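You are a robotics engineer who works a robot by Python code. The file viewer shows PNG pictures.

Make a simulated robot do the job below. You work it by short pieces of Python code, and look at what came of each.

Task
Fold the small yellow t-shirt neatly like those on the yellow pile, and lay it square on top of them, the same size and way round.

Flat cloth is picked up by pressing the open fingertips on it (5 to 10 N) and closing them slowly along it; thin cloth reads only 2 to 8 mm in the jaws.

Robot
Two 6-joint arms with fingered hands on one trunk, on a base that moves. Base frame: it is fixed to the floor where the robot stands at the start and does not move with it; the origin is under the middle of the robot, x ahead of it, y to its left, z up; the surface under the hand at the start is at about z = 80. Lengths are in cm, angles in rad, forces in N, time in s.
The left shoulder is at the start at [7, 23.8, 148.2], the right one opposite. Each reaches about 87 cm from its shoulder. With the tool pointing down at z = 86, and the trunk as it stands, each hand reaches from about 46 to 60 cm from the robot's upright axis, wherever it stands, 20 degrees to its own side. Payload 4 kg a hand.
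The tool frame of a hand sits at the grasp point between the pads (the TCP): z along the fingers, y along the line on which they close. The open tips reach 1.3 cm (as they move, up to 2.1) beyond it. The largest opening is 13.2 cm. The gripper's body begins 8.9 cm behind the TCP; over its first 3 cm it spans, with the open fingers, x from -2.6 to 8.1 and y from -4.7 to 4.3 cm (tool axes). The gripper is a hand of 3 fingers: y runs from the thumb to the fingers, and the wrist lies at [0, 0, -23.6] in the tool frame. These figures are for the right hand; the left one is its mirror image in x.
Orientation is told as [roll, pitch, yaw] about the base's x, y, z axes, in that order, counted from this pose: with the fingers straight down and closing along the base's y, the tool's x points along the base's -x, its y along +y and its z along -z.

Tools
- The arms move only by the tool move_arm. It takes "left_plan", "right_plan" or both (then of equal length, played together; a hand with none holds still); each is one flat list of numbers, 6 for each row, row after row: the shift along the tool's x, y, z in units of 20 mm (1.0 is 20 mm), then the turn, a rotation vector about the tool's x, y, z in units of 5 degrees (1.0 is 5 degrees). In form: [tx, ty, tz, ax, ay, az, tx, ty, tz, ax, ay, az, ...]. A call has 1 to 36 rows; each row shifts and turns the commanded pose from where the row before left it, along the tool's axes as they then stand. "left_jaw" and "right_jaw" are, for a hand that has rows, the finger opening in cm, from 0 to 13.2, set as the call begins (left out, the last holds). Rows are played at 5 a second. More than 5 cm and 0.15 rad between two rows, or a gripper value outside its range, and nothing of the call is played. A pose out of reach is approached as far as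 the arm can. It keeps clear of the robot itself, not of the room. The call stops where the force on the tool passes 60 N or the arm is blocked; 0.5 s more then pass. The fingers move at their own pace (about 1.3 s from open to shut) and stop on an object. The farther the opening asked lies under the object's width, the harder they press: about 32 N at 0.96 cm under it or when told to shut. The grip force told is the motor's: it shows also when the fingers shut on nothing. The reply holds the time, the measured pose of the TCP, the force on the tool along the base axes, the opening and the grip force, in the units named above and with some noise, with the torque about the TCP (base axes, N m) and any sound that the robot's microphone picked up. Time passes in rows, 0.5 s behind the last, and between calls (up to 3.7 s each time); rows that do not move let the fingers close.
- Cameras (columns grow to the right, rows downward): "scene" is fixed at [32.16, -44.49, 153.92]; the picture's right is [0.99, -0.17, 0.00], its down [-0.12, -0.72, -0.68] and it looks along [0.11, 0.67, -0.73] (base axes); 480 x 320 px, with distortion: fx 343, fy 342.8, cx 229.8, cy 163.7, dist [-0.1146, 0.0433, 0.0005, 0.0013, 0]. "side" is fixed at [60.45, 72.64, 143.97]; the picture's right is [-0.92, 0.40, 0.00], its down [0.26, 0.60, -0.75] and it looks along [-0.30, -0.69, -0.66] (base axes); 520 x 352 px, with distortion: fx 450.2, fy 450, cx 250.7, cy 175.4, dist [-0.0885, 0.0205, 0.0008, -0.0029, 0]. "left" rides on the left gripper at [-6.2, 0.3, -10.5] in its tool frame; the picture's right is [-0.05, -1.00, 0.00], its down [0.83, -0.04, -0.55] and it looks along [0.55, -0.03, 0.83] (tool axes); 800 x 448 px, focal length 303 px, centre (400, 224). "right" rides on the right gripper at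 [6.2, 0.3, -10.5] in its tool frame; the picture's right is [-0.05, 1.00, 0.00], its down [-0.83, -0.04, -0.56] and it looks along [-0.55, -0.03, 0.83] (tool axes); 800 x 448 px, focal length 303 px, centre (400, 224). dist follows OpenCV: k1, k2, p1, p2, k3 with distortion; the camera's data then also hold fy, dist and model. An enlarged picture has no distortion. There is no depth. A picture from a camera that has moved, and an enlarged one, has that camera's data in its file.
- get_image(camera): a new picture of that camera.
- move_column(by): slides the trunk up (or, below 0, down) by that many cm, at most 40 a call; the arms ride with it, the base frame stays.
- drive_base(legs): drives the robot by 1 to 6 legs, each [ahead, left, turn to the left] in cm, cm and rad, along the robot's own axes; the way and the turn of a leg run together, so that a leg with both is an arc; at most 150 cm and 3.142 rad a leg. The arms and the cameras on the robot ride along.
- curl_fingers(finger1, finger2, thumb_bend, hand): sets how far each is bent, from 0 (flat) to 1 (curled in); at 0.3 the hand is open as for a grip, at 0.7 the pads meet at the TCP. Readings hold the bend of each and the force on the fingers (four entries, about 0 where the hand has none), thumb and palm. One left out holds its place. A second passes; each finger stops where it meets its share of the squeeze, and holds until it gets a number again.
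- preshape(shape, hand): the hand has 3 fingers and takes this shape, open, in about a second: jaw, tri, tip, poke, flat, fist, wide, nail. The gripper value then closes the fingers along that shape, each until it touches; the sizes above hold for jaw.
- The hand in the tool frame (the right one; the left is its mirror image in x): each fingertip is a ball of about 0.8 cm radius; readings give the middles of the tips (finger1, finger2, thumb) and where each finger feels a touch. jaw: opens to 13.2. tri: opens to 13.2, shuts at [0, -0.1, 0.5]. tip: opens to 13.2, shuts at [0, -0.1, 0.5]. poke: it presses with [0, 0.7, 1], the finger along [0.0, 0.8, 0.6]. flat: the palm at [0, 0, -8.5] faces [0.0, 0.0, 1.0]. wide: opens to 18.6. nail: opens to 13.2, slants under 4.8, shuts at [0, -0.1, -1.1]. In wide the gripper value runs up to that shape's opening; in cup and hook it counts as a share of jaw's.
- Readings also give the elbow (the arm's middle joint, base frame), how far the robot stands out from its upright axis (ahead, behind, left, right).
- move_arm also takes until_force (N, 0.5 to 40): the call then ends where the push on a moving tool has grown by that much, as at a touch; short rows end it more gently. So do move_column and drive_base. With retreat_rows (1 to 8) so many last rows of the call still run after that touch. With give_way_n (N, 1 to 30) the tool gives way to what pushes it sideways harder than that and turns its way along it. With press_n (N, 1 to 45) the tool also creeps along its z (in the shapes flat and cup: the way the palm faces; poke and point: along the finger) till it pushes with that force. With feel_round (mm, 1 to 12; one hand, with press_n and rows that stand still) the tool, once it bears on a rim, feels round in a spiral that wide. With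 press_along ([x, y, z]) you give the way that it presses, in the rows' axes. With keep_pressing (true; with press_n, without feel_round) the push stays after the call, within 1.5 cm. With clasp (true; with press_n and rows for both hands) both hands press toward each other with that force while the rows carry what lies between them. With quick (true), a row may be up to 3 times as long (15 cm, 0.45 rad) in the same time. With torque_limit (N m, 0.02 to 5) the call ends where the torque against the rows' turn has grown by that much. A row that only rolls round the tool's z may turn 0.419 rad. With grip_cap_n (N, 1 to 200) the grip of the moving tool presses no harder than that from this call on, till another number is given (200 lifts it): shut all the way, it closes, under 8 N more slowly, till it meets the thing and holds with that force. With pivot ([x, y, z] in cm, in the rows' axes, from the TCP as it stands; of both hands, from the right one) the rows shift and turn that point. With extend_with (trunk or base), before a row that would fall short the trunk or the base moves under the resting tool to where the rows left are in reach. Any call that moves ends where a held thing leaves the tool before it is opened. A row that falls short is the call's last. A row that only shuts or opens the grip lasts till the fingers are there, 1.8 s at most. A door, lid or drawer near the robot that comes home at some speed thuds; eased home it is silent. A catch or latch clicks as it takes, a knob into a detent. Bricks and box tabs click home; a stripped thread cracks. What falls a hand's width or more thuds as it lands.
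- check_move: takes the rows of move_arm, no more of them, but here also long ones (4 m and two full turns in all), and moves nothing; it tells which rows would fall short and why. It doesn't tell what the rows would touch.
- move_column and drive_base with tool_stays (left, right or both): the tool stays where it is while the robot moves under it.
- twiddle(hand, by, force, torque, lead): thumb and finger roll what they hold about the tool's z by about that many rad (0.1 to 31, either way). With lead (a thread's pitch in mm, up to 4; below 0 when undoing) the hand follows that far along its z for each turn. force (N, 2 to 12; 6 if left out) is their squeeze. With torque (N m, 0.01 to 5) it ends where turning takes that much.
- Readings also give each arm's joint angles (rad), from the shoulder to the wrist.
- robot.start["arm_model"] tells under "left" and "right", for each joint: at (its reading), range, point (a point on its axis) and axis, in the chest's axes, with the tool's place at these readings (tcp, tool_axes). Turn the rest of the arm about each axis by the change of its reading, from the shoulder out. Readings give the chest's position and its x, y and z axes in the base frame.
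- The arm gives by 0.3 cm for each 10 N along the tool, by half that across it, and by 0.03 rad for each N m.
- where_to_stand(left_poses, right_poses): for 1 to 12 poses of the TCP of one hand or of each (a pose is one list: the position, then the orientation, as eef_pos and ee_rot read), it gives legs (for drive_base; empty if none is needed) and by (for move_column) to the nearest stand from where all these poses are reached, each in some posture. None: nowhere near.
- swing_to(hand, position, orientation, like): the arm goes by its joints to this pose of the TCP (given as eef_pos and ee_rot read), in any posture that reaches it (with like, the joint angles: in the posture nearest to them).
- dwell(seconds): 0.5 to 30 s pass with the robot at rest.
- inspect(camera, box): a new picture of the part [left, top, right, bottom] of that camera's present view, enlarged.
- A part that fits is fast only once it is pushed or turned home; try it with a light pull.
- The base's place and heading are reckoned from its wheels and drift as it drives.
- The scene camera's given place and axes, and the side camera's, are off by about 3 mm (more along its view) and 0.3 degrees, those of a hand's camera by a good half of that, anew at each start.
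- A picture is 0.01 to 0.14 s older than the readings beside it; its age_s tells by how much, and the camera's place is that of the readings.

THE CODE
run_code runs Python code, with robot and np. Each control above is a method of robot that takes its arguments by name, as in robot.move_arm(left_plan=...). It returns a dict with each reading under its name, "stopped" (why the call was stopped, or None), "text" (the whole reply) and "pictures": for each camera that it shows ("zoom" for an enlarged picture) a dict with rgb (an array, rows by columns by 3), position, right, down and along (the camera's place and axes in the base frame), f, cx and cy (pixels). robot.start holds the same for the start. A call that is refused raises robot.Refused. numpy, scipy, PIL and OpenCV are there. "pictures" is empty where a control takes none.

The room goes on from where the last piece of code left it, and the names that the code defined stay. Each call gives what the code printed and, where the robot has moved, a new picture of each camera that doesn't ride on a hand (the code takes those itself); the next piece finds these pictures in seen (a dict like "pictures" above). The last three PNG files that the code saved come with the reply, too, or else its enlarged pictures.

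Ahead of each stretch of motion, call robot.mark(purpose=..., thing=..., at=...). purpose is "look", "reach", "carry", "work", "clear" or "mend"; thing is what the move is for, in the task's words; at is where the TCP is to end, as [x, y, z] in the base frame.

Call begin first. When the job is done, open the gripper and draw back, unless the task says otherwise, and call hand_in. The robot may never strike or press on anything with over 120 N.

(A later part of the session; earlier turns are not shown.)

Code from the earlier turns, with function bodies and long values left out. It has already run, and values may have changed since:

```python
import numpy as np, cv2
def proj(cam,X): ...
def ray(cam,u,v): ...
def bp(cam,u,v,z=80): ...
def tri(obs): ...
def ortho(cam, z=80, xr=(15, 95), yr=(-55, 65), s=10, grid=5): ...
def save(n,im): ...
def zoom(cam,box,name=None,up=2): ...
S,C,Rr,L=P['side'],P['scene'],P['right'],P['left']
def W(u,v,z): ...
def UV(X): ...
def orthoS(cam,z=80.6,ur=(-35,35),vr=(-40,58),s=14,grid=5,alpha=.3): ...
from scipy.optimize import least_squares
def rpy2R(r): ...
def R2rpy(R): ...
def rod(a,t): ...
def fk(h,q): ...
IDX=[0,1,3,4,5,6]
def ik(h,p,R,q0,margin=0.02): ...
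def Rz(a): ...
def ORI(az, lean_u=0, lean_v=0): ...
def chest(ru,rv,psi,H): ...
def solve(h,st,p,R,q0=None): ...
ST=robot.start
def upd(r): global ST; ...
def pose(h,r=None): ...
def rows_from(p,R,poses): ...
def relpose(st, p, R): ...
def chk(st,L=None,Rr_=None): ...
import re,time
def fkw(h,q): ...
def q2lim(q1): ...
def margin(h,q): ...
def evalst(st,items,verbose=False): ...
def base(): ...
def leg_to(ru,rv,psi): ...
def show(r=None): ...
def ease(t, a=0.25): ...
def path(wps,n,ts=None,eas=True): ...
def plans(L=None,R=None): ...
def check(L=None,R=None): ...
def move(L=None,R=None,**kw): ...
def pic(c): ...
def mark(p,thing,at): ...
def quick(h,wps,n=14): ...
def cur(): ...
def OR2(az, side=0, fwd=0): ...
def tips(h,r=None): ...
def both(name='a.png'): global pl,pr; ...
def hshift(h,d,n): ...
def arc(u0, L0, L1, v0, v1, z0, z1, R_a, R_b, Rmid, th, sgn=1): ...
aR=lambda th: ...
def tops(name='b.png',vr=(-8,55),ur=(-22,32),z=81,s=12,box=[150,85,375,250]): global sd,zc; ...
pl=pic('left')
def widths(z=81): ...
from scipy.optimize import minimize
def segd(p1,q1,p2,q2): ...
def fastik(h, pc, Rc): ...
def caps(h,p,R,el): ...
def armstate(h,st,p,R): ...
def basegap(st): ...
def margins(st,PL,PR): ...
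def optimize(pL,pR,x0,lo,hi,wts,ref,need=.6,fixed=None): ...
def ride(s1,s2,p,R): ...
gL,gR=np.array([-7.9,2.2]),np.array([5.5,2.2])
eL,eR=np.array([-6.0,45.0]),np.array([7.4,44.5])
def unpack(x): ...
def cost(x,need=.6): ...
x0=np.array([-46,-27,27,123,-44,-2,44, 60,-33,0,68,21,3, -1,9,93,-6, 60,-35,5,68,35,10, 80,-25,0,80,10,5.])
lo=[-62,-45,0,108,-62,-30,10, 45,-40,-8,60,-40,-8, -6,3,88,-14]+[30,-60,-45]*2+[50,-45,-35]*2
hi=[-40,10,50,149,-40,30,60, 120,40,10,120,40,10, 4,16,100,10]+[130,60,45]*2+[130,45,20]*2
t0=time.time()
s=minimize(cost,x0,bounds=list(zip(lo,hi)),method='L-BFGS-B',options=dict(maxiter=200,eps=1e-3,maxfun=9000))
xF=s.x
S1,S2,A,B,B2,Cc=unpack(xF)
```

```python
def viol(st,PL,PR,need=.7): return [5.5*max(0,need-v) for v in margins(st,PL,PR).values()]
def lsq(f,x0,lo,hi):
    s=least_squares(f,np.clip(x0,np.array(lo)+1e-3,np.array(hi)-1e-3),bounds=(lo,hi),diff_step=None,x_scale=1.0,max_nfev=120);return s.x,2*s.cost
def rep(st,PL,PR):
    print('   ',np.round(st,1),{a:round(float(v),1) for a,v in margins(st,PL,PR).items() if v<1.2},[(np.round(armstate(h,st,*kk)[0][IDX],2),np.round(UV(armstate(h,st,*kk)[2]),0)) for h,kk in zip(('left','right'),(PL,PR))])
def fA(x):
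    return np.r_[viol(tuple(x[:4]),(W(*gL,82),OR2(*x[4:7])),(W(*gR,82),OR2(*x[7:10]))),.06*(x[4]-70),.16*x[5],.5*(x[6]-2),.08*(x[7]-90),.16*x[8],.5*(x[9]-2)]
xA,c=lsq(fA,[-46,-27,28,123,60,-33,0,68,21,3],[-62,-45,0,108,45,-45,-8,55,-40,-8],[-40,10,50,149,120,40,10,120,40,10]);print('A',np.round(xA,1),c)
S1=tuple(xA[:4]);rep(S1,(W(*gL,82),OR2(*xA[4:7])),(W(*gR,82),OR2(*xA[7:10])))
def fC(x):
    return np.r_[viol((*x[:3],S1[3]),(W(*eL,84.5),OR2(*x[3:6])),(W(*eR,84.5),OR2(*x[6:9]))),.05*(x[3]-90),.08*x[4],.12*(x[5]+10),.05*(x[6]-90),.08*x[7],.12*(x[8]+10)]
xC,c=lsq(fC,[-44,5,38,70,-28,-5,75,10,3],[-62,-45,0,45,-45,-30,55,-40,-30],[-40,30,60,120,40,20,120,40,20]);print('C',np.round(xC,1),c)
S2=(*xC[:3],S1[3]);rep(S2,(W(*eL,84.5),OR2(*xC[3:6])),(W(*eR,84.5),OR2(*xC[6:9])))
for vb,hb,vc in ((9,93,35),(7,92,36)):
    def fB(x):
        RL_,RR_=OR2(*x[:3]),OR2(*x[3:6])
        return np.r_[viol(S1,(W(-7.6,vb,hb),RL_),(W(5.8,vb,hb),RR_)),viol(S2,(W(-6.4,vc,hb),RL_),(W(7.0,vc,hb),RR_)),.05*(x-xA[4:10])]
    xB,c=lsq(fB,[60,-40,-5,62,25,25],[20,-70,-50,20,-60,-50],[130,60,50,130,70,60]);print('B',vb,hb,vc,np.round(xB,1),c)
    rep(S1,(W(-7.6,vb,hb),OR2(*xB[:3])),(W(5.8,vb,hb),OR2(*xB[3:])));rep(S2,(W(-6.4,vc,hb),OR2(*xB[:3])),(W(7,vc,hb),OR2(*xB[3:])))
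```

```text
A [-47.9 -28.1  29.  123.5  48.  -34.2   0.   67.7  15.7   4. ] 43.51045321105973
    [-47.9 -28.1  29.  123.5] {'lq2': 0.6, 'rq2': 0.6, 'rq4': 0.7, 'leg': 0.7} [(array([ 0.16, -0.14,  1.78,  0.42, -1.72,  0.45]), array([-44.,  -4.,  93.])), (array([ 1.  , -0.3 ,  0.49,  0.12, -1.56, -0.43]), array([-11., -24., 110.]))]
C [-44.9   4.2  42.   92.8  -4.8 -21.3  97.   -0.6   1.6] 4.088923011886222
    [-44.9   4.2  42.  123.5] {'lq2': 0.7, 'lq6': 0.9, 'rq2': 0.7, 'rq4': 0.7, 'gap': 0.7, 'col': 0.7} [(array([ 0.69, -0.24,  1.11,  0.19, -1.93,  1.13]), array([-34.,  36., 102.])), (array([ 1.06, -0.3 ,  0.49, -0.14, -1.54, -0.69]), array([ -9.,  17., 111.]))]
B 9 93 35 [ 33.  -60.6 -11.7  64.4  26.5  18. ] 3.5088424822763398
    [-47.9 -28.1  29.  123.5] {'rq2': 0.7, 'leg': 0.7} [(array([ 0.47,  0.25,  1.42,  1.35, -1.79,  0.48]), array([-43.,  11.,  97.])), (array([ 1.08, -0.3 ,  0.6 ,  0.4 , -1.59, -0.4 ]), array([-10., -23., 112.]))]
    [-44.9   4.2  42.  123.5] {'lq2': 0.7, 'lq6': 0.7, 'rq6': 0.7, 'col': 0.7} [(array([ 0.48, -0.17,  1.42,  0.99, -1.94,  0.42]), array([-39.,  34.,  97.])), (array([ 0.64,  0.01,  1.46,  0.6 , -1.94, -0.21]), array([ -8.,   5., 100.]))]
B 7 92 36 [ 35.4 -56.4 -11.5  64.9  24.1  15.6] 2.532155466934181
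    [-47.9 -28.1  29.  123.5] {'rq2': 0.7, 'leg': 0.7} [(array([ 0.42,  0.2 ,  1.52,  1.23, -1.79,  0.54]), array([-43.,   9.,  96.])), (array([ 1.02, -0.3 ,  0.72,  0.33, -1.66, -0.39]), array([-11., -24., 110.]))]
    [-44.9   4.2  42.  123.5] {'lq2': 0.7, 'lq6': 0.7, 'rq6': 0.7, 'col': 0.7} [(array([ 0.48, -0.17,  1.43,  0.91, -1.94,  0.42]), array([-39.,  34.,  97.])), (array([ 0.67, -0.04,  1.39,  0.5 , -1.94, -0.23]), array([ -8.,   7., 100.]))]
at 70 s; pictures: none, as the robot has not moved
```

```python
H=124.1
def m1(h,st,p,R,need=.7):
    q,o,el=armstate(h,st,p,R);e=UV(el)
    v=[(q[1]-q2lim(q[0]))*40,(q[3]-.42)*10-o,(2.45-q[3])*20,(1.97-abs(q[5]))*20,(2.9-abs(q[6]))*20,el[2]-7.8-(87.5 if e[0]>-38 and e[1]<3 else 82),basegap(st)[0]-6,basegap(st)[1]-6]
    return [5.5*max(0,need-x) for x in v]
def unpack(x):
    S0=(*x[0:3],H);S1=(*x[3:6],H);S2=(*x[6:9],H)
    G1=(W(*gL,82),OR2(*x[9:12]));L2=(W(gL[0],gL[1]+1.0,84.5),OR2(*x[12:15]));G2=(W(*gR,82),OR2(*x[15:18]))
    cu,cv,h,sk=x[18:22];d=6.7*np.array([np.cos(np.radians(sk)),np.sin(np.radians(sk))])
    B=((W(cu-d[0],cv-d[1],h),OR2(*x[22:25])),(W(cu+d[0],cv+d[1],h),OR2(*x[25:28])))
    B2=tuple(ride(S1,S2,*b) for b in B)
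    Cc=((W(*eL,84.5),OR2(*x[28:31])),(W(*eR,84.5),OR2(*x[31:34])))
    return S0,S1,S2,G1,L2,G2,B,B2,Cc
def fAll(x):
    S0,S1,S2,G1,L2,G2,B,B2,Cc=unpack(x)
    m=UV((B2[0][0]+B2[1][0])/2);dd=UV(B2[1][0])-UV(B2[0][0]);sk2=np.degrees(np.arctan2(dd[1],dd[0]))
    return np.r_[m1('left',S0,*G1),m1('left',S0,*L2),viol(S1,L2,G2),viol(S1,*B),viol(S2,*Cc),
      .05*(x[9]-80),.25*x[10],.5*(x[11]-3),.04*(x[12:15]-x[9:12]),.1*(x[15]-90),.25*x[16],.5*(x[17]-3),
      .9*(x[18]+.9),.35*(x[19]-12),.35*(x[20]-96),.2*x[21],.9*(m[0]-.3),.2*(sk2+2),.9*((45-m[1])-.85*(m[2]-84)),
      .03*(x[22:25]-x[12:15]),.03*(x[25:28]-x[15:18]),.05*(x[28]-90),.06*x[29],.1*(x[30]+10),.05*(x[31]-90),.06*x[32],.1*(x[33]+10),
      .03*(x[0]-x[3]),.03*(x[1]-x[4]),.03*(x[2]-x[5])]
x0=[-48,-28,15,-45,-24,35,-45,4,42, 78,-8,3, 55,-50,-10, 85,0,3, -1,7,93,-3, 60,-45,-12,85,8,8, 90,-10,-20,95,0,5]
lo=[-62,-45,0]*3+[50,-30,-5,20,-65,-45,60,-30,-5,-5,3,89,-12,20,-65,-45,40,-50,-40,50,-45,-35,50,-45,-35]
hi=[-40,30,60]*3+[110,30,10,120,30,30,120,30,10,3,16,100,10,130,30,30,130,50,40,130,45,20,130,45,20]
t0=time.time();xF,c=lsq(fAll,x0,lo,hi);print(c,time.time()-t0)
S0,S1,S2,G1,L2,G2,B,B2,Cc=unpack(xF)
print(np.round(xF[:9],1));print('G1',np.round(xF[9:12],1),'L2',np.round(xF[12:15],1),'G2',np.round(xF[15:18],1),'B',np.round(xF[18:28],1),'C',np.round(xF[28:],1))
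print('B2',[np.round(UV(b[0]),1) for b in B2]);print(np.round(armstate('left',S0,*G1)[0],2),np.round(armstate('left',S0,*L2)[0],2),basegap(S0),basegap(S1),basegap(S2))
rep(S1,L2,G2);rep(S1,*B);rep(S2,*Cc)
```

```text
15.337789640657627 12.4553701877594
[-56.2 -26.6  10.5 -46.9 -27.6  41.4 -45.2   1.2  42.1]
G1 [68.3 -1.5  2.8] L2 [ 50.1 -58.4 -21.8] G2 [90.5  1.6  3. ] B [ -0.9   8.5  93.   -1.4  49.2 -53.6 -18.4  90.1   2.8   3.1] C [ 91.2  -6.  -13.6  98.9  -3.    8.9]
B2 [array([-6.4, 37.9, 93. ]), array([ 7. , 37.8, 93. ])]
[ 0.38 -0.14  0.    1.59 -0.17 -1.93  0.99] [ 0.08  0.46  0.    1.59  1.44 -1.21  0.77] (np.float64(6.699270493281489), np.float64(23.072582163613845)) (np.float64(5.698459072787561), np.float64(8.712948087184543)) (np.float64(26.682108044167116), np.float64(6.887386568365741))
    [-46.9 -27.6  41.4 124.1] {'lq2': 0.7, 'rq2': 0.7, 'leg': 0.7} [(array([ 0.31, -0.14,  1.38,  0.93, -1.67,  0.53]), array([-45.,  -0.,  95.])), (array([ 0.63, -0.22,  1.19, -0.12, -1.8 , -0.76]), array([-15., -22., 101.]))]
    [-46.9 -27.6  41.4 124.1] {'rq2': 1.1, 'rq6': 0.9, 'leg': 0.7} [(array([ 0.5 , -0.08,  1.44,  0.95, -1.84,  0.66]), array([-42.,   5.,  98.])), (array([ 0.93, -0.28,  0.99, -0.1 , -1.92, -0.66]), array([-12., -17., 108.]))]
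    [-45.2   1.2  42.1 124.1] {'lq2': 0.7, 'rq2': 0.7, 'rq4': 0.7, 'gap': 0.7, 'col': 0.9} [(array([ 0.7 , -0.24,  1.11,  0.07, -1.86,  1.05]), array([-34.,  33., 102.])), (array([ 1.04, -0.3 ,  0.49, -0.09, -1.4 , -0.73]), array([-10.,  14., 111.]))]
at 70 s; pictures: none, as the robot has not moved
```

```python
def fAll2(x):
    r_=fAll(x);S0,S1,S2,G1,L2,G2,B,B2,Cc=unpack(x)
    return np.r_[r_,.12*(x[2]-x[5]),.12*(x[0]-x[3]),.07*(x[13]-x[10])]
xF,c=lsq(fAll2,xF,lo,hi);S0,S1,S2,G1,L2,G2,B,B2,Cc=unpack(xF)
print(np.round(xF[:9],1));print('G1',np.round(xF[9:12],1),'L2',np.round(xF[12:15],1),'G2',np.round(xF[15:18],1),'B',np.round(xF[18:28],1),'C',np.round(xF[28:],1))
print('B2',[np.round(UV(b[0]),1) for b in B2]);print(np.round(armstate('left',S0,*G1)[0],2),np.round(armstate('left',S0,*L2)[0],2),basegap(S0),basegap(S1),basegap(S2))
rep(S1,L2,G2);rep(S1,*B);rep(S2,*Cc)
st=cur()
preL=ride(S0,st,W(gL[0],gL[1],88),OR2(xF[9],-18,10));preR=ride(S1,st,W(gR[0],gR[1]-1,89),OR2(xF[15],6,14))
print(UV(preL[0]),UV(preR[0]));rep(st,preL,preR)
Lp=path([pose('left'),(W(-4.6,37.3,84.0),OR2(-12,-9,14)),(W(-5,37.3,86.5),OR2(-5,-11,19)),preL],20,ts=[0,.25,.4,1])
Rp=path([pose('right'),(W(0.5,2.0,83.2),OR2(0,17,11)),(W(0.3,2.0,85.7),OR2(3,17,16)),preR],20,ts=[0,.25,.4,1])
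t=check(Lp,Rp)
```

```text
[-59.6 -30.9  19.5 -55.6 -22.5  33.1 -52.4   5.6  35.5]
G1 [69.9 -1.3  2.2] L2 [ 61.  -15.7 -36.5] G2 [90.1  0.   3. ] B [ -1.2   8.   92.5  -2.3  53.1 -36.3 -21.8  90.2   1.5   3. ] C [ 92.2  -8.  -13.1 103.1 -12.4  11.9]
B2 [array([-6.1, 38.3, 92.5]), array([ 7.3, 38.4, 92.5])]
[ 0.63 -0.22  0.    1.18 -0.2  -1.78  0.96] [ 0.98  0.08  0.    0.49  0.66 -1.78  0.78] (np.float64(6.696191678793522), np.float64(24.893975436125103)) (np.float64(14.834802044352259), np.float64(18.666395101982417)) (np.float64(33.46011632247606), np.float64(15.148421368083838))
    [-55.6 -22.5  33.1 124.1] {'lq2': 0.7, 'gap': 0.8} [(array([ 0.88, -0.28,  0.64,  0.46, -1.81,  0.87]), array([-37.,   8., 107.])), (array([ 0.86, -0.18,  0.79, -0.08, -1.62, -0.87]), array([-18., -20., 106.]))]
    [-55.6 -22.5  33.1 124.1] {'rq4': 1.1} [(array([ 0.66, -0.19,  1.3 ,  0.61, -1.9 ,  0.81]), array([-41.,   8., 101.])), (array([ 1.17, -0.24,  0.53, -0.04, -1.69, -0.78]), array([-16., -16., 115.]))]
    [-52.4   5.6  35.5 124.1] {'lq2': 0.7, 'rq2': 0.7, 'rq4': 0.7, 'gap': 0.7} [(array([ 0.73, -0.25,  1.06,  0.08, -1.76,  1.19]), array([-37.,  36., 103.])), (array([ 1.03, -0.3 ,  0.49, -0.12, -1.24, -0.9 ]), array([-16.,  14., 111.]))]
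[17.431209   28.82580913 88.03      ] [18.24200726  1.09711012 89.03      ]
    [-43.6  22.6  -7.3 124.1] {'lq2': -3.2} [(array([ 0.44, -0.25,  1.64, -0.18, -1.73,  0.86]), array([-19.,  35.,  97.])), (array([ 0.82, -0.08,  1.07,  0.21, -1.83, -0.89]), array([-14.,  -2., 105.]))]
left_plan 20 max step 3.61 0.088
right_plan 20 max step 2.71 0.083
left hand would fall short: row 13, 14, 15, 16, 17, 18, 19, 20 (row 13: the arm would meet the robot's body; short by 2.3 cm and 0.087 rad; the last pose is in reach with the trunk moved by 20.0 cm; with extend_with the robot looks for a place from which the rows are in reach)
right hand would fall short: row 13 (row 13: joint 5 at its end (1 is at the shoulder); short by 0.9 cm and 0.052 rad; another posture of the arm reaches the last pose; with extend_with the robot looks for a place from which the rows are in reach)
at 70 s; pictures: scene, side
```

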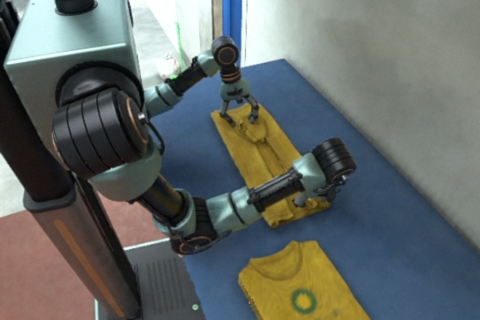

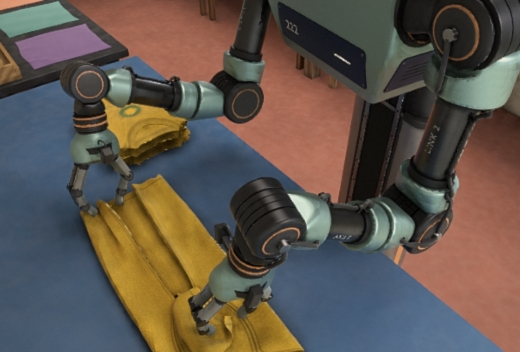

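```python
preL=ride(S0,st,W(gL[0]-.5,gL[1]+2.0,87.5),OR2(xF[9],-7,0));preR=ride(S1,st,W(gR[0],gR[1]-1,88),OR2(xF[15],0,6))
print(UV(preL[0]),UV(preR[0]));rep(st,preL,preR)
Lp=path([pose('left'),(W(-4.6,37.3,84.0),OR2(-12,-9,14)),(W(-4.5,37.3,86.5),OR2(-8,-11,20)),(W(9,35,88),OR2(18,-12,18)),preL],22,ts=[0,.22,.36,.68,1])
Rp=path([pose('right'),(W(0.5,2.0,83.2),OR2(0,17,11)),(W(0.8,2.0,85.7),OR2(3,17,16)),(W(10,1.5,87.3),OR2(25,9,15)),preR],22,ts=[0,.22,.36,.68,1])
t=check(Lp,Rp)
if 'short' not in t:
    mark('work','smooth the far side of the small yellow t-shirt',Lp[7][0])
    r=move(Lp[:8],Rp[:8])
    mark('reach','hem of the small yellow t-shirt',W(*gL,82))
    r=move(Lp[8:],Rp[8:],left_jaw=4.2,right_jaw=4.2)
    tops(ur=(-16,16),s=13);widths()
    z=zoom('side',[60,160,320,352],'c.png')
```

```text
[17.88804431 30.83610799 87.53      ] [18.24200726  1.09711012 88.03      ]
    [-43.6  22.6  -7.3 124.1] {} [(array([ 0.63, -0.14,  1.37, -0.05, -1.91,  0.94]), array([-13.,  38., 100.])), (array([ 0.82, -0.16,  1.05, -0.03, -1.81, -0.89]), array([-14.,   0., 105.]))]
left_plan 22 max step 3.22 0.1
right_plan 22 max step 2.13 0.083
every row is in reach
t 72.6 stopped None
  left [-4.62 37.29 85.96] F [1.8, 1.7, 1.0] w 4.09 gf 0.0 ff [0.0, 0.0, 0.0, 0.0, 0.0, 0.1] q [-0.243, 0.028, 0.0, 2.428, 0.222, -1.857, 0.045]
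  right [ 0.64  1.99 85.25] F [-0.1, -0.3, 0.2] w 3.93 gf 0.1 ff [0.0, 0.0, 0.0, 0.0, 0.0, 0.1] q [0.127, -0.061, 0.0, 2.011, 0.293, -1.923, -0.073]
  base [-43.65  22.61] -7.31 chest z 124.13
t 75.9 stopped None
  left [17.99 31.01 87.55] F [0.9, 0.9, 0.3] w 4.26 gf 0.1 ff [0.1, 0.1, 0.1, 0.0, 0.1, 0.0] q [0.627, -0.14, 0.0, 1.393, -0.045, -1.918, 0.946]
  right [18.28  0.98 88.  ] F [-0.3, 0.1, 0.0] w 4.14 gf 0.1 ff [0.0, 0.0, 0.0, 0.0, 0.1, 0.0] q [0.815, -0.164, 0.0, 1.072, -0.03, -1.826, -0.88]
  base [-43.65  22.61] -7.31 chest z 124.13
[(1.5, np.float64(-3.6), np.float64(-10.7), np.float64(7.2)), (5, np.float64(13.6), np.float64(-10.6), np.float64(24.2)), (10, np.float64(10.8), np.float64(-10.2), np.float64(21.0)), (15, np.float64(14.2), np.float64(1.1), np.float64(13.2)), (20, np.float64(9.4), np.float64(-6.6), np.float64(16.0)), (25, np.float64(9.5), np.float64(-9.2), np.float64(18.7)), (30, np.float64(9.4), np.float64(-9.6), np.float64(19.1)), (35, np.float64(8.0), np.float64(-9.5), np.float64(17.6)), (40, np.float64(1.3), np.float64(-9.2), np.float64(10.6)), (45, np.float64(-5.2), np.float64(-8.8), np.float64(3.6))]
[(1.5, np.float64(8.4), np.float64(-9.8), np.float64(18.2)), (5, np.float64(8.9), np.float64(-10.1), np.float64(19.0)), (10, np.float64(9.4), np.float64(-9.8), np.float64(19.2)), (15, np.float64(0.1), np.float64(-3.6), np.float64(3.7)), None, None, (30, np.float64(10.5), np.float64(5.0), np.float64(5.5)), (35, np.float64(10.6), np.float64(-8.6), np.float64(19.2)), (40, np.float64(10.6), np.float64(-8.2), np.float64(18.8)), (45, np.float64(10.2), np.float64(-7.9), np.float64(18.1))]
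at 76 s; pictures: scene, side, b.png, c.png
```

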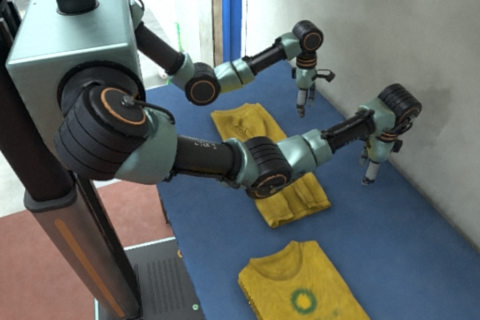

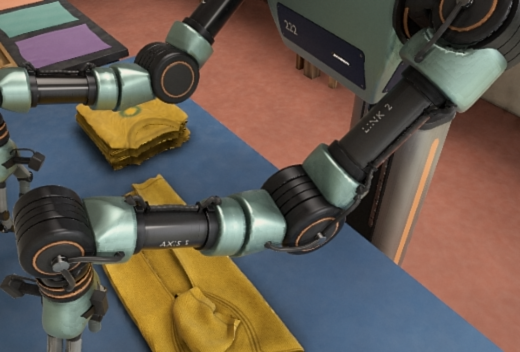

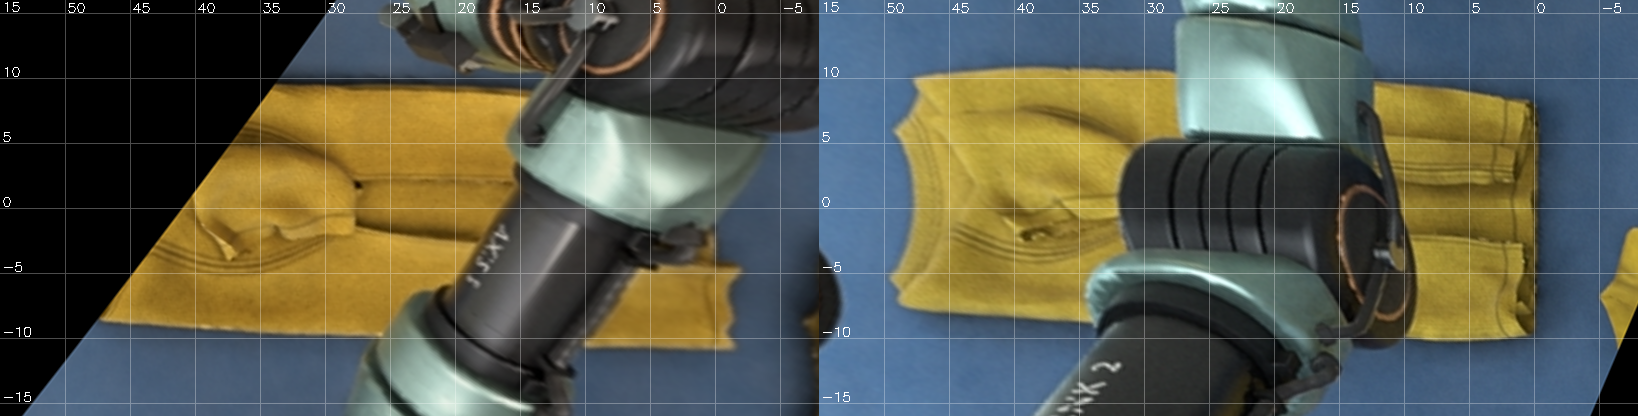

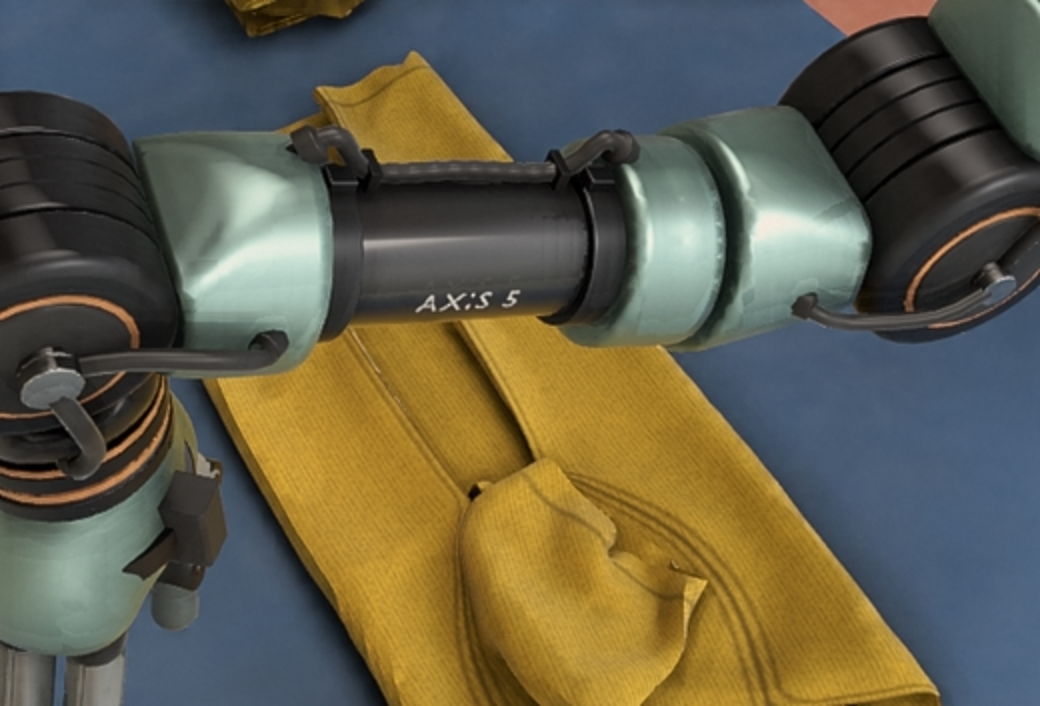

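```python
def leg_arc(ru,rv,psi):
    a,l,w=leg_to(ru,rv,psi)
    if abs(w)<1e-4: return [a,l,w]
    V=np.array([[np.sin(w)/w,-(1-np.cos(w))/w],[(1-np.cos(w))/w,np.sin(w)/w]]);d=np.linalg.solve(V,[a,l]);return [float(d[0]),float(d[1]),float(w)]
def sweep(lg,n=8):
    s=cur();out=[]
    for t in np.linspace(0,1,n+1):
        w=lg[2]*t;V=np.eye(2) if abs(w)<1e-5 else np.array([[np.sin(w)/w,-(1-np.cos(w))/w],[(1-np.cos(w))/w,np.sin(w)/w]])
        d=Rz(s[2])[:2,:2]@V@(np.array(lg[:2])*t);s2=(s[0]+d[0],s[1]+d[1],s[2]+np.degrees(w),s[3])
        print(np.round(s2[:3],1),np.round(basegap(s2),1),[np.round(UV(ride(s,s2,*pose(h))[0]),1) for h in ('left','right')])
lg=leg_arc(*S0[:3]);print(lg);sweep(lg)
r=upd(robot.drive_base(legs=[lg]));show()
both();tops(ur=(-16,16),s=13)
save('c.png',orthoS(pl,z=80.6,ur=(-16,14),vr=(-10,20),s=28,grid=1,alpha=.15))
```

```text
[-21.75054822351018, -52.00624454933323, 0.4684312383444732]
[-43.6  22.6  -7.3] [20.5 11.1] [array([18. , 31. , 87.6]), array([18.3,  1. , 88. ])]
[-47.   16.4  -4. ] [26.2 15. ] [array([14. , 28.4, 87.6]), array([16.1, -1.6, 88. ])]
[-50.   10.   -0.6] [32.  18.6] [array([10.3, 25.6, 87.6]), array([14.1, -4.2, 88. ])]
[-52.6   3.5   2.8] [32.4 20.8] [array([ 6.7, 22.5, 87.6]), array([12.2, -7. , 88. ])]
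[-54.8  -3.2   6.1] [27.1 22.4] [array([ 3.2, 19.3, 87.6]), array([10.5, -9.9, 88. ])]
[-56.6 -10.    9.5] [21.8 23.6] [array([ 0. , 15.8, 87.6]), array([  9. , -12.9,  88. ])]
[-58.  -16.9  12.8] [16.6 24.5] [array([-3. , 12.2, 87.6]), array([  7.6, -15.9,  88. ])]
[-59.  -23.9  16.2] [11.5 24.9] [array([-5.8,  8.4, 87.6]), array([  6.4, -19.1,  88. ])]
[-59.6 -30.9  19.5] [ 6.7 24.9] [array([-8.4,  4.4, 87.6]), array([  5.4, -22.3,  88. ])]
t 79.6 stopped None
  left [-7.96  3.12 87.56] F [0.2, 1.0, 0.1] w 4.26 gf 0.0 ff [0.0, 0.1, 0.0, 0.0, 0.0, 0.0] q [0.625, -0.14, 0.0, 1.395, -0.047, -1.916, 0.944]
  right [  5.67 -23.59  87.99] F [0.0, -0.1, 0.0] w 4.14 gf 0.1 ff [0.0, 0.0, 0.1, 0.0, 0.0, 0.1] q [0.813, -0.164, 0.0, 1.072, -0.03, -1.824, -0.878]
  base [-59.41 -32.18] 18.99 chest z 124.13
at 80 s; pictures: scene, side, a.png, b.png, c.png
```

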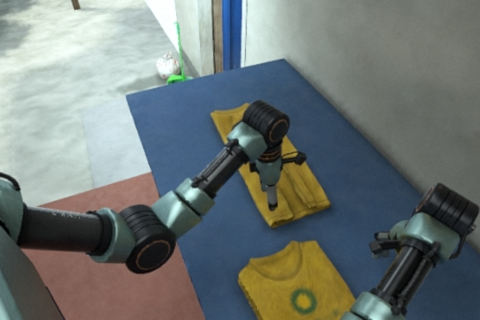

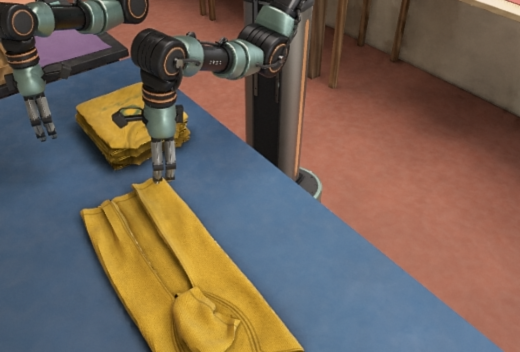

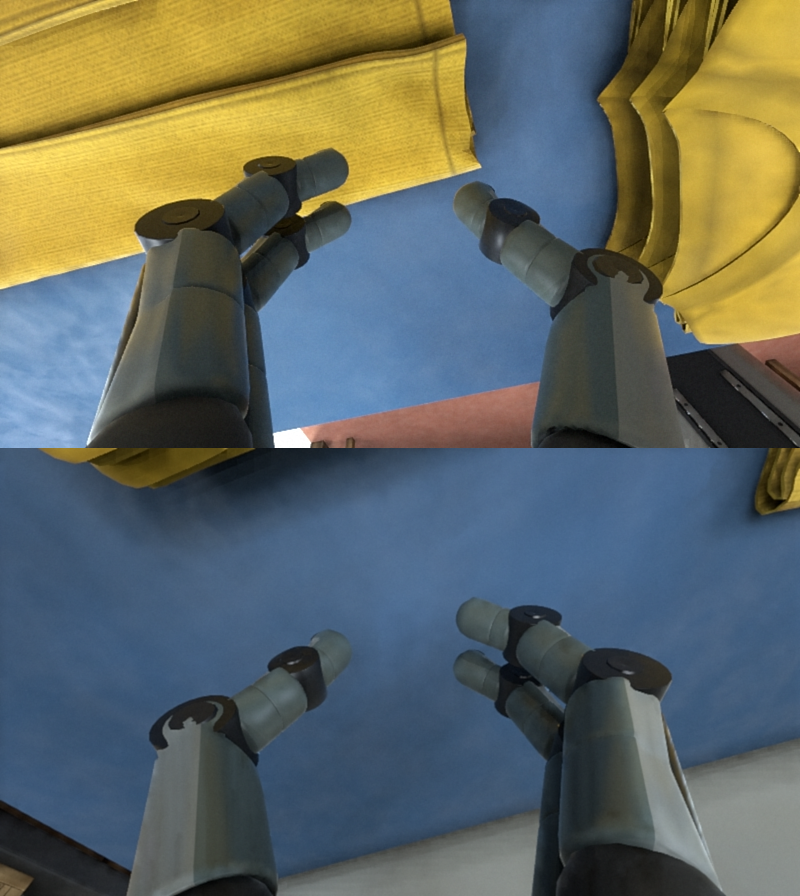

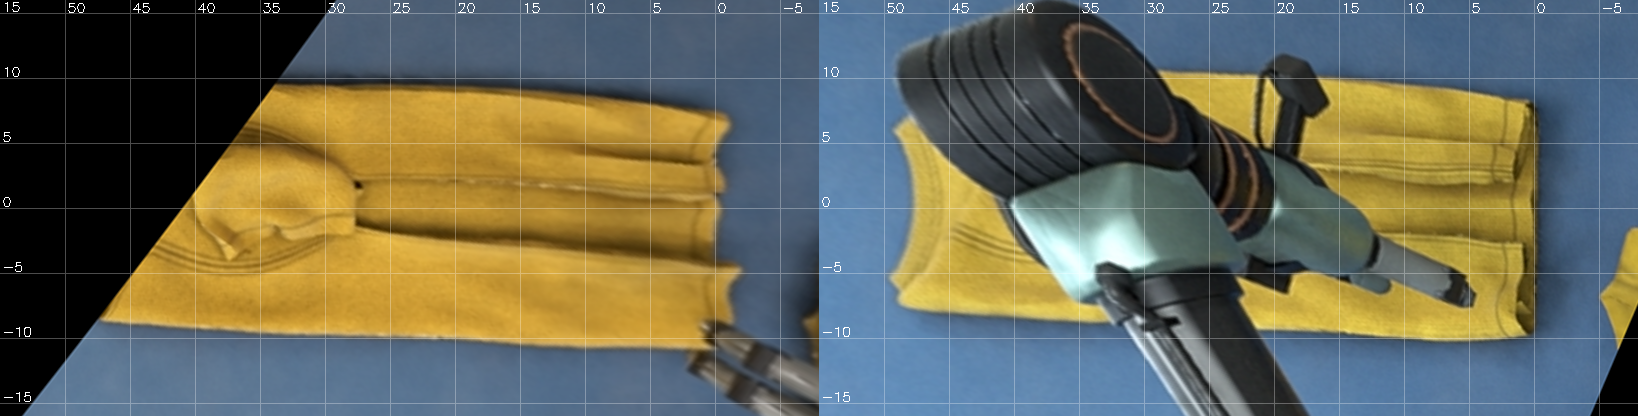

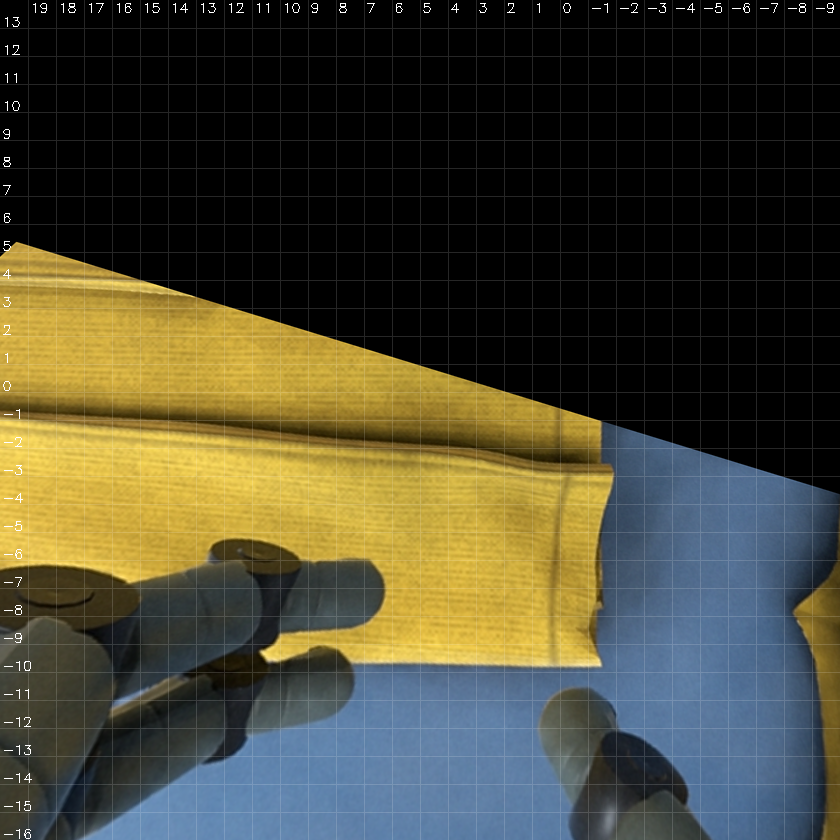

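```python
RL=OR2(76,-5,5);pG=W(-6.75,0.5,81.9)
print(np.round(m1('left',cur(),pG,RL),2),np.round(armstate('left',cur(),pG,RL)[0],2))
Lp=path([pose('left'),(W(-6.9,0.6,84.2),OR2(75,-6,4)),(pG,RL)],7)
t=check(Lp,None)
if 'short' not in t:
    mark('reach','near end of the hem of the small yellow t-shirt',pG)
    r=move(Lp,None)
    r=upd(robot.move_arm(left_plan=[0]*6*3,press_n=6));show();print(tips('left'),r.get('left_touch'))
    zl=zoom('left',[250,80,570,300],'a.png');z=zoom('scene',[245,175,335,235],'b.png')
```

```text
[7.23 0.   0.   0.   0.   0.   6.5  0.  ] [ 0.59 -0.24  0.    1.24 -0.24 -1.72  1.06]
left_plan 7 max step 1.25 0.031
every row is in reach
t 81.2 stopped None
  left [-6.79  0.51 81.88] F [0.3, 0.9, 0.2] w 4.26 gf 0.1 ff [0.0, 0.0, 0.1, 0.2, 0.0, 0.0] q [0.576, -0.248, 0.0, 1.265, -0.246, -1.728, 1.054]
  right [  5.68 -23.56  87.99] F [0.1, -0.2, 0.1] w 4.14 gf 0.0 ff [0.0, 0.0, 0.0, 0.0, 0.1, 0.0] q [0.815, -0.164, 0.0, 1.072, -0.03, -1.824, -0.878]
  base [-59.42 -32.19] 18.99 chest z 124.13
t 82.3 stopped None
  left [-6.69  0.5  81.7 ] F [-0.9, 0.6, 5.9] w 4.22 gf 0.1 ff [0.0, 0.0, 0.0, 0.0, 5.2, 0.1] q [0.579, -0.244, 0.0, 1.253, -0.239, -1.717, 1.056]
  right [  5.64 -23.56  88.01] F [0.2, -0.1, 0.1] w 4.14 gf 0.0 ff [0.0, 0.0, 0.0, 0.1, 0.1, 0.1] q [0.815, -0.164, 0.0, 1.068, -0.028, -1.822, -0.878]
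  base [-59.42 -32.19] 18.99 chest z 124.14
[[-4.78  3.04 81.56]
 [-7.01  3.58 81.25]
 [-7.38 -2.33 81.11]] [None, None, [0.54, -3.37, 1.4]]
at 82 s; pictures: scene, side, a.png, b.png
```

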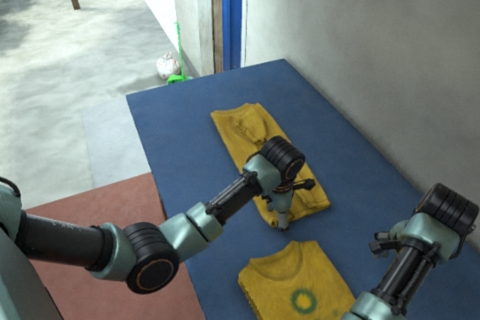

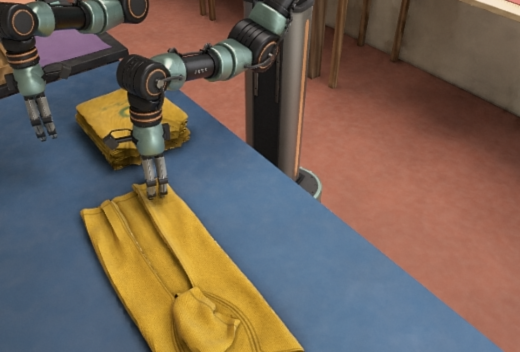

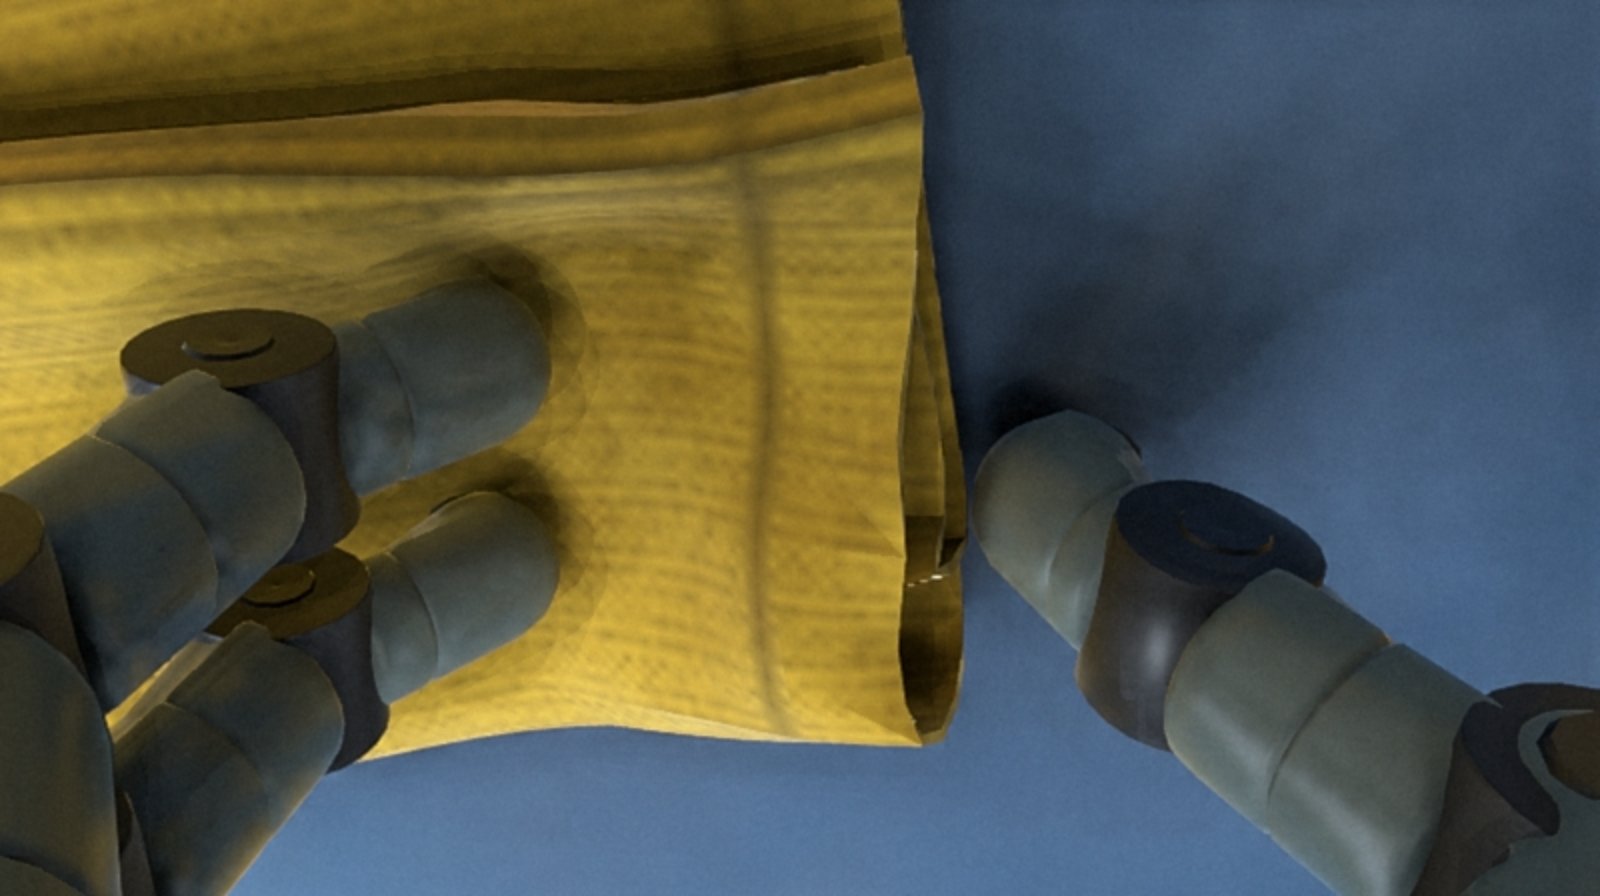

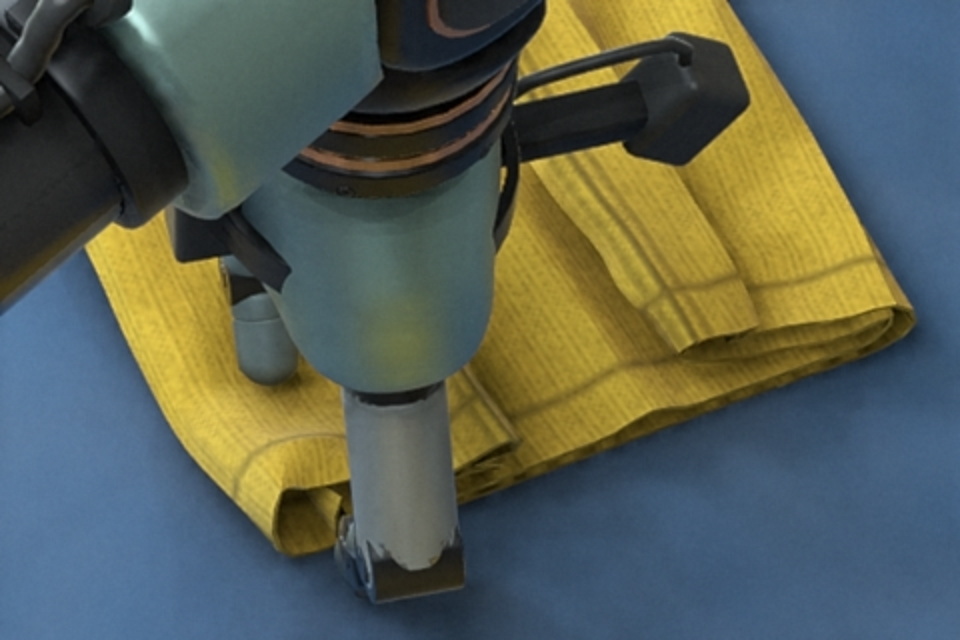

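```python
mark('work','pinch the near end of the hem',W(-6.3,2.2,81.6))
r=upd(robot.move_arm(left_plan=hshift('left',1.7,3)*3+[0]*6*4,left_jaw=0,press_n=6,grip_cap_n=7.5));show();print(tips('left'))
r=upd(robot.move_arm(left_plan=[0]*6*3,left_jaw=0,grip_cap_n=14));show();print(tips('left'),r['left_fingertips'])
zl=zoom('left',[250,80,570,300],'a.png');z=zoom('scene',[245,175,335,235],'b.png');z=zoom('side',[70,150,200,250],'c.png')
```

```text
t 84.2 stopped None
  left [-6.17  2.29 81.81] F [0.0, 3.0, 9.0] w 0.0 gf 1.2 ff [0.0, 0.0, 0.0, 0.1, 0.1, 0.0] q [0.609, -0.208, 0.0, 1.216, -0.211, -1.702, 1.052]
  right [  5.6  -23.55  88.03] F [-0.1, -0.1, -0.1] w 4.14 gf 0.0 ff [0.1, 0.0, 0.1, 0.0, 0.0, 0.0] q [0.815, -0.164, 0.0, 1.068, -0.03, -1.822, -0.878]
  base [-59.41 -32.18] 18.99 chest z 124.14
[[-4.66  2.94 81.3 ]
 [-7.03  3.75 81.22]
 [-6.34  1.27 81.11]]
t 85.1 stopped None
  left [-6.14  2.3  81.8 ] F [0.2, 3.0, 8.2] w 0.0 gf 14.0 ff [0.0, 0.1, 0.0, 0.0, 0.1, 0.0] q [0.609, -0.208, 0.0, 1.215, -0.211, -1.702, 1.052]
  right [  5.64 -23.56  88.02] F [0.0, -0.1, 0.1] w 4.14 gf 0.0 ff [0.1, 0.0, 0.0, 0.0, 0.0, 0.0] q [0.815, -0.164, 0.0, 1.068, -0.028, -1.822, -0.878]
  base [-59.42 -32.19] 18.99 chest z 124.14
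[[-4.72  2.91 81.43]
 [-6.97  3.57 81.19]
 [-6.3   1.44 81.24]] [[-1.18, 0.9, 0.57], [1.17, 0.97, 0.6], [-0.01, -0.92, 0.48]]
at 85 s; pictures: scene, side, a.png, b.png, c.png
```

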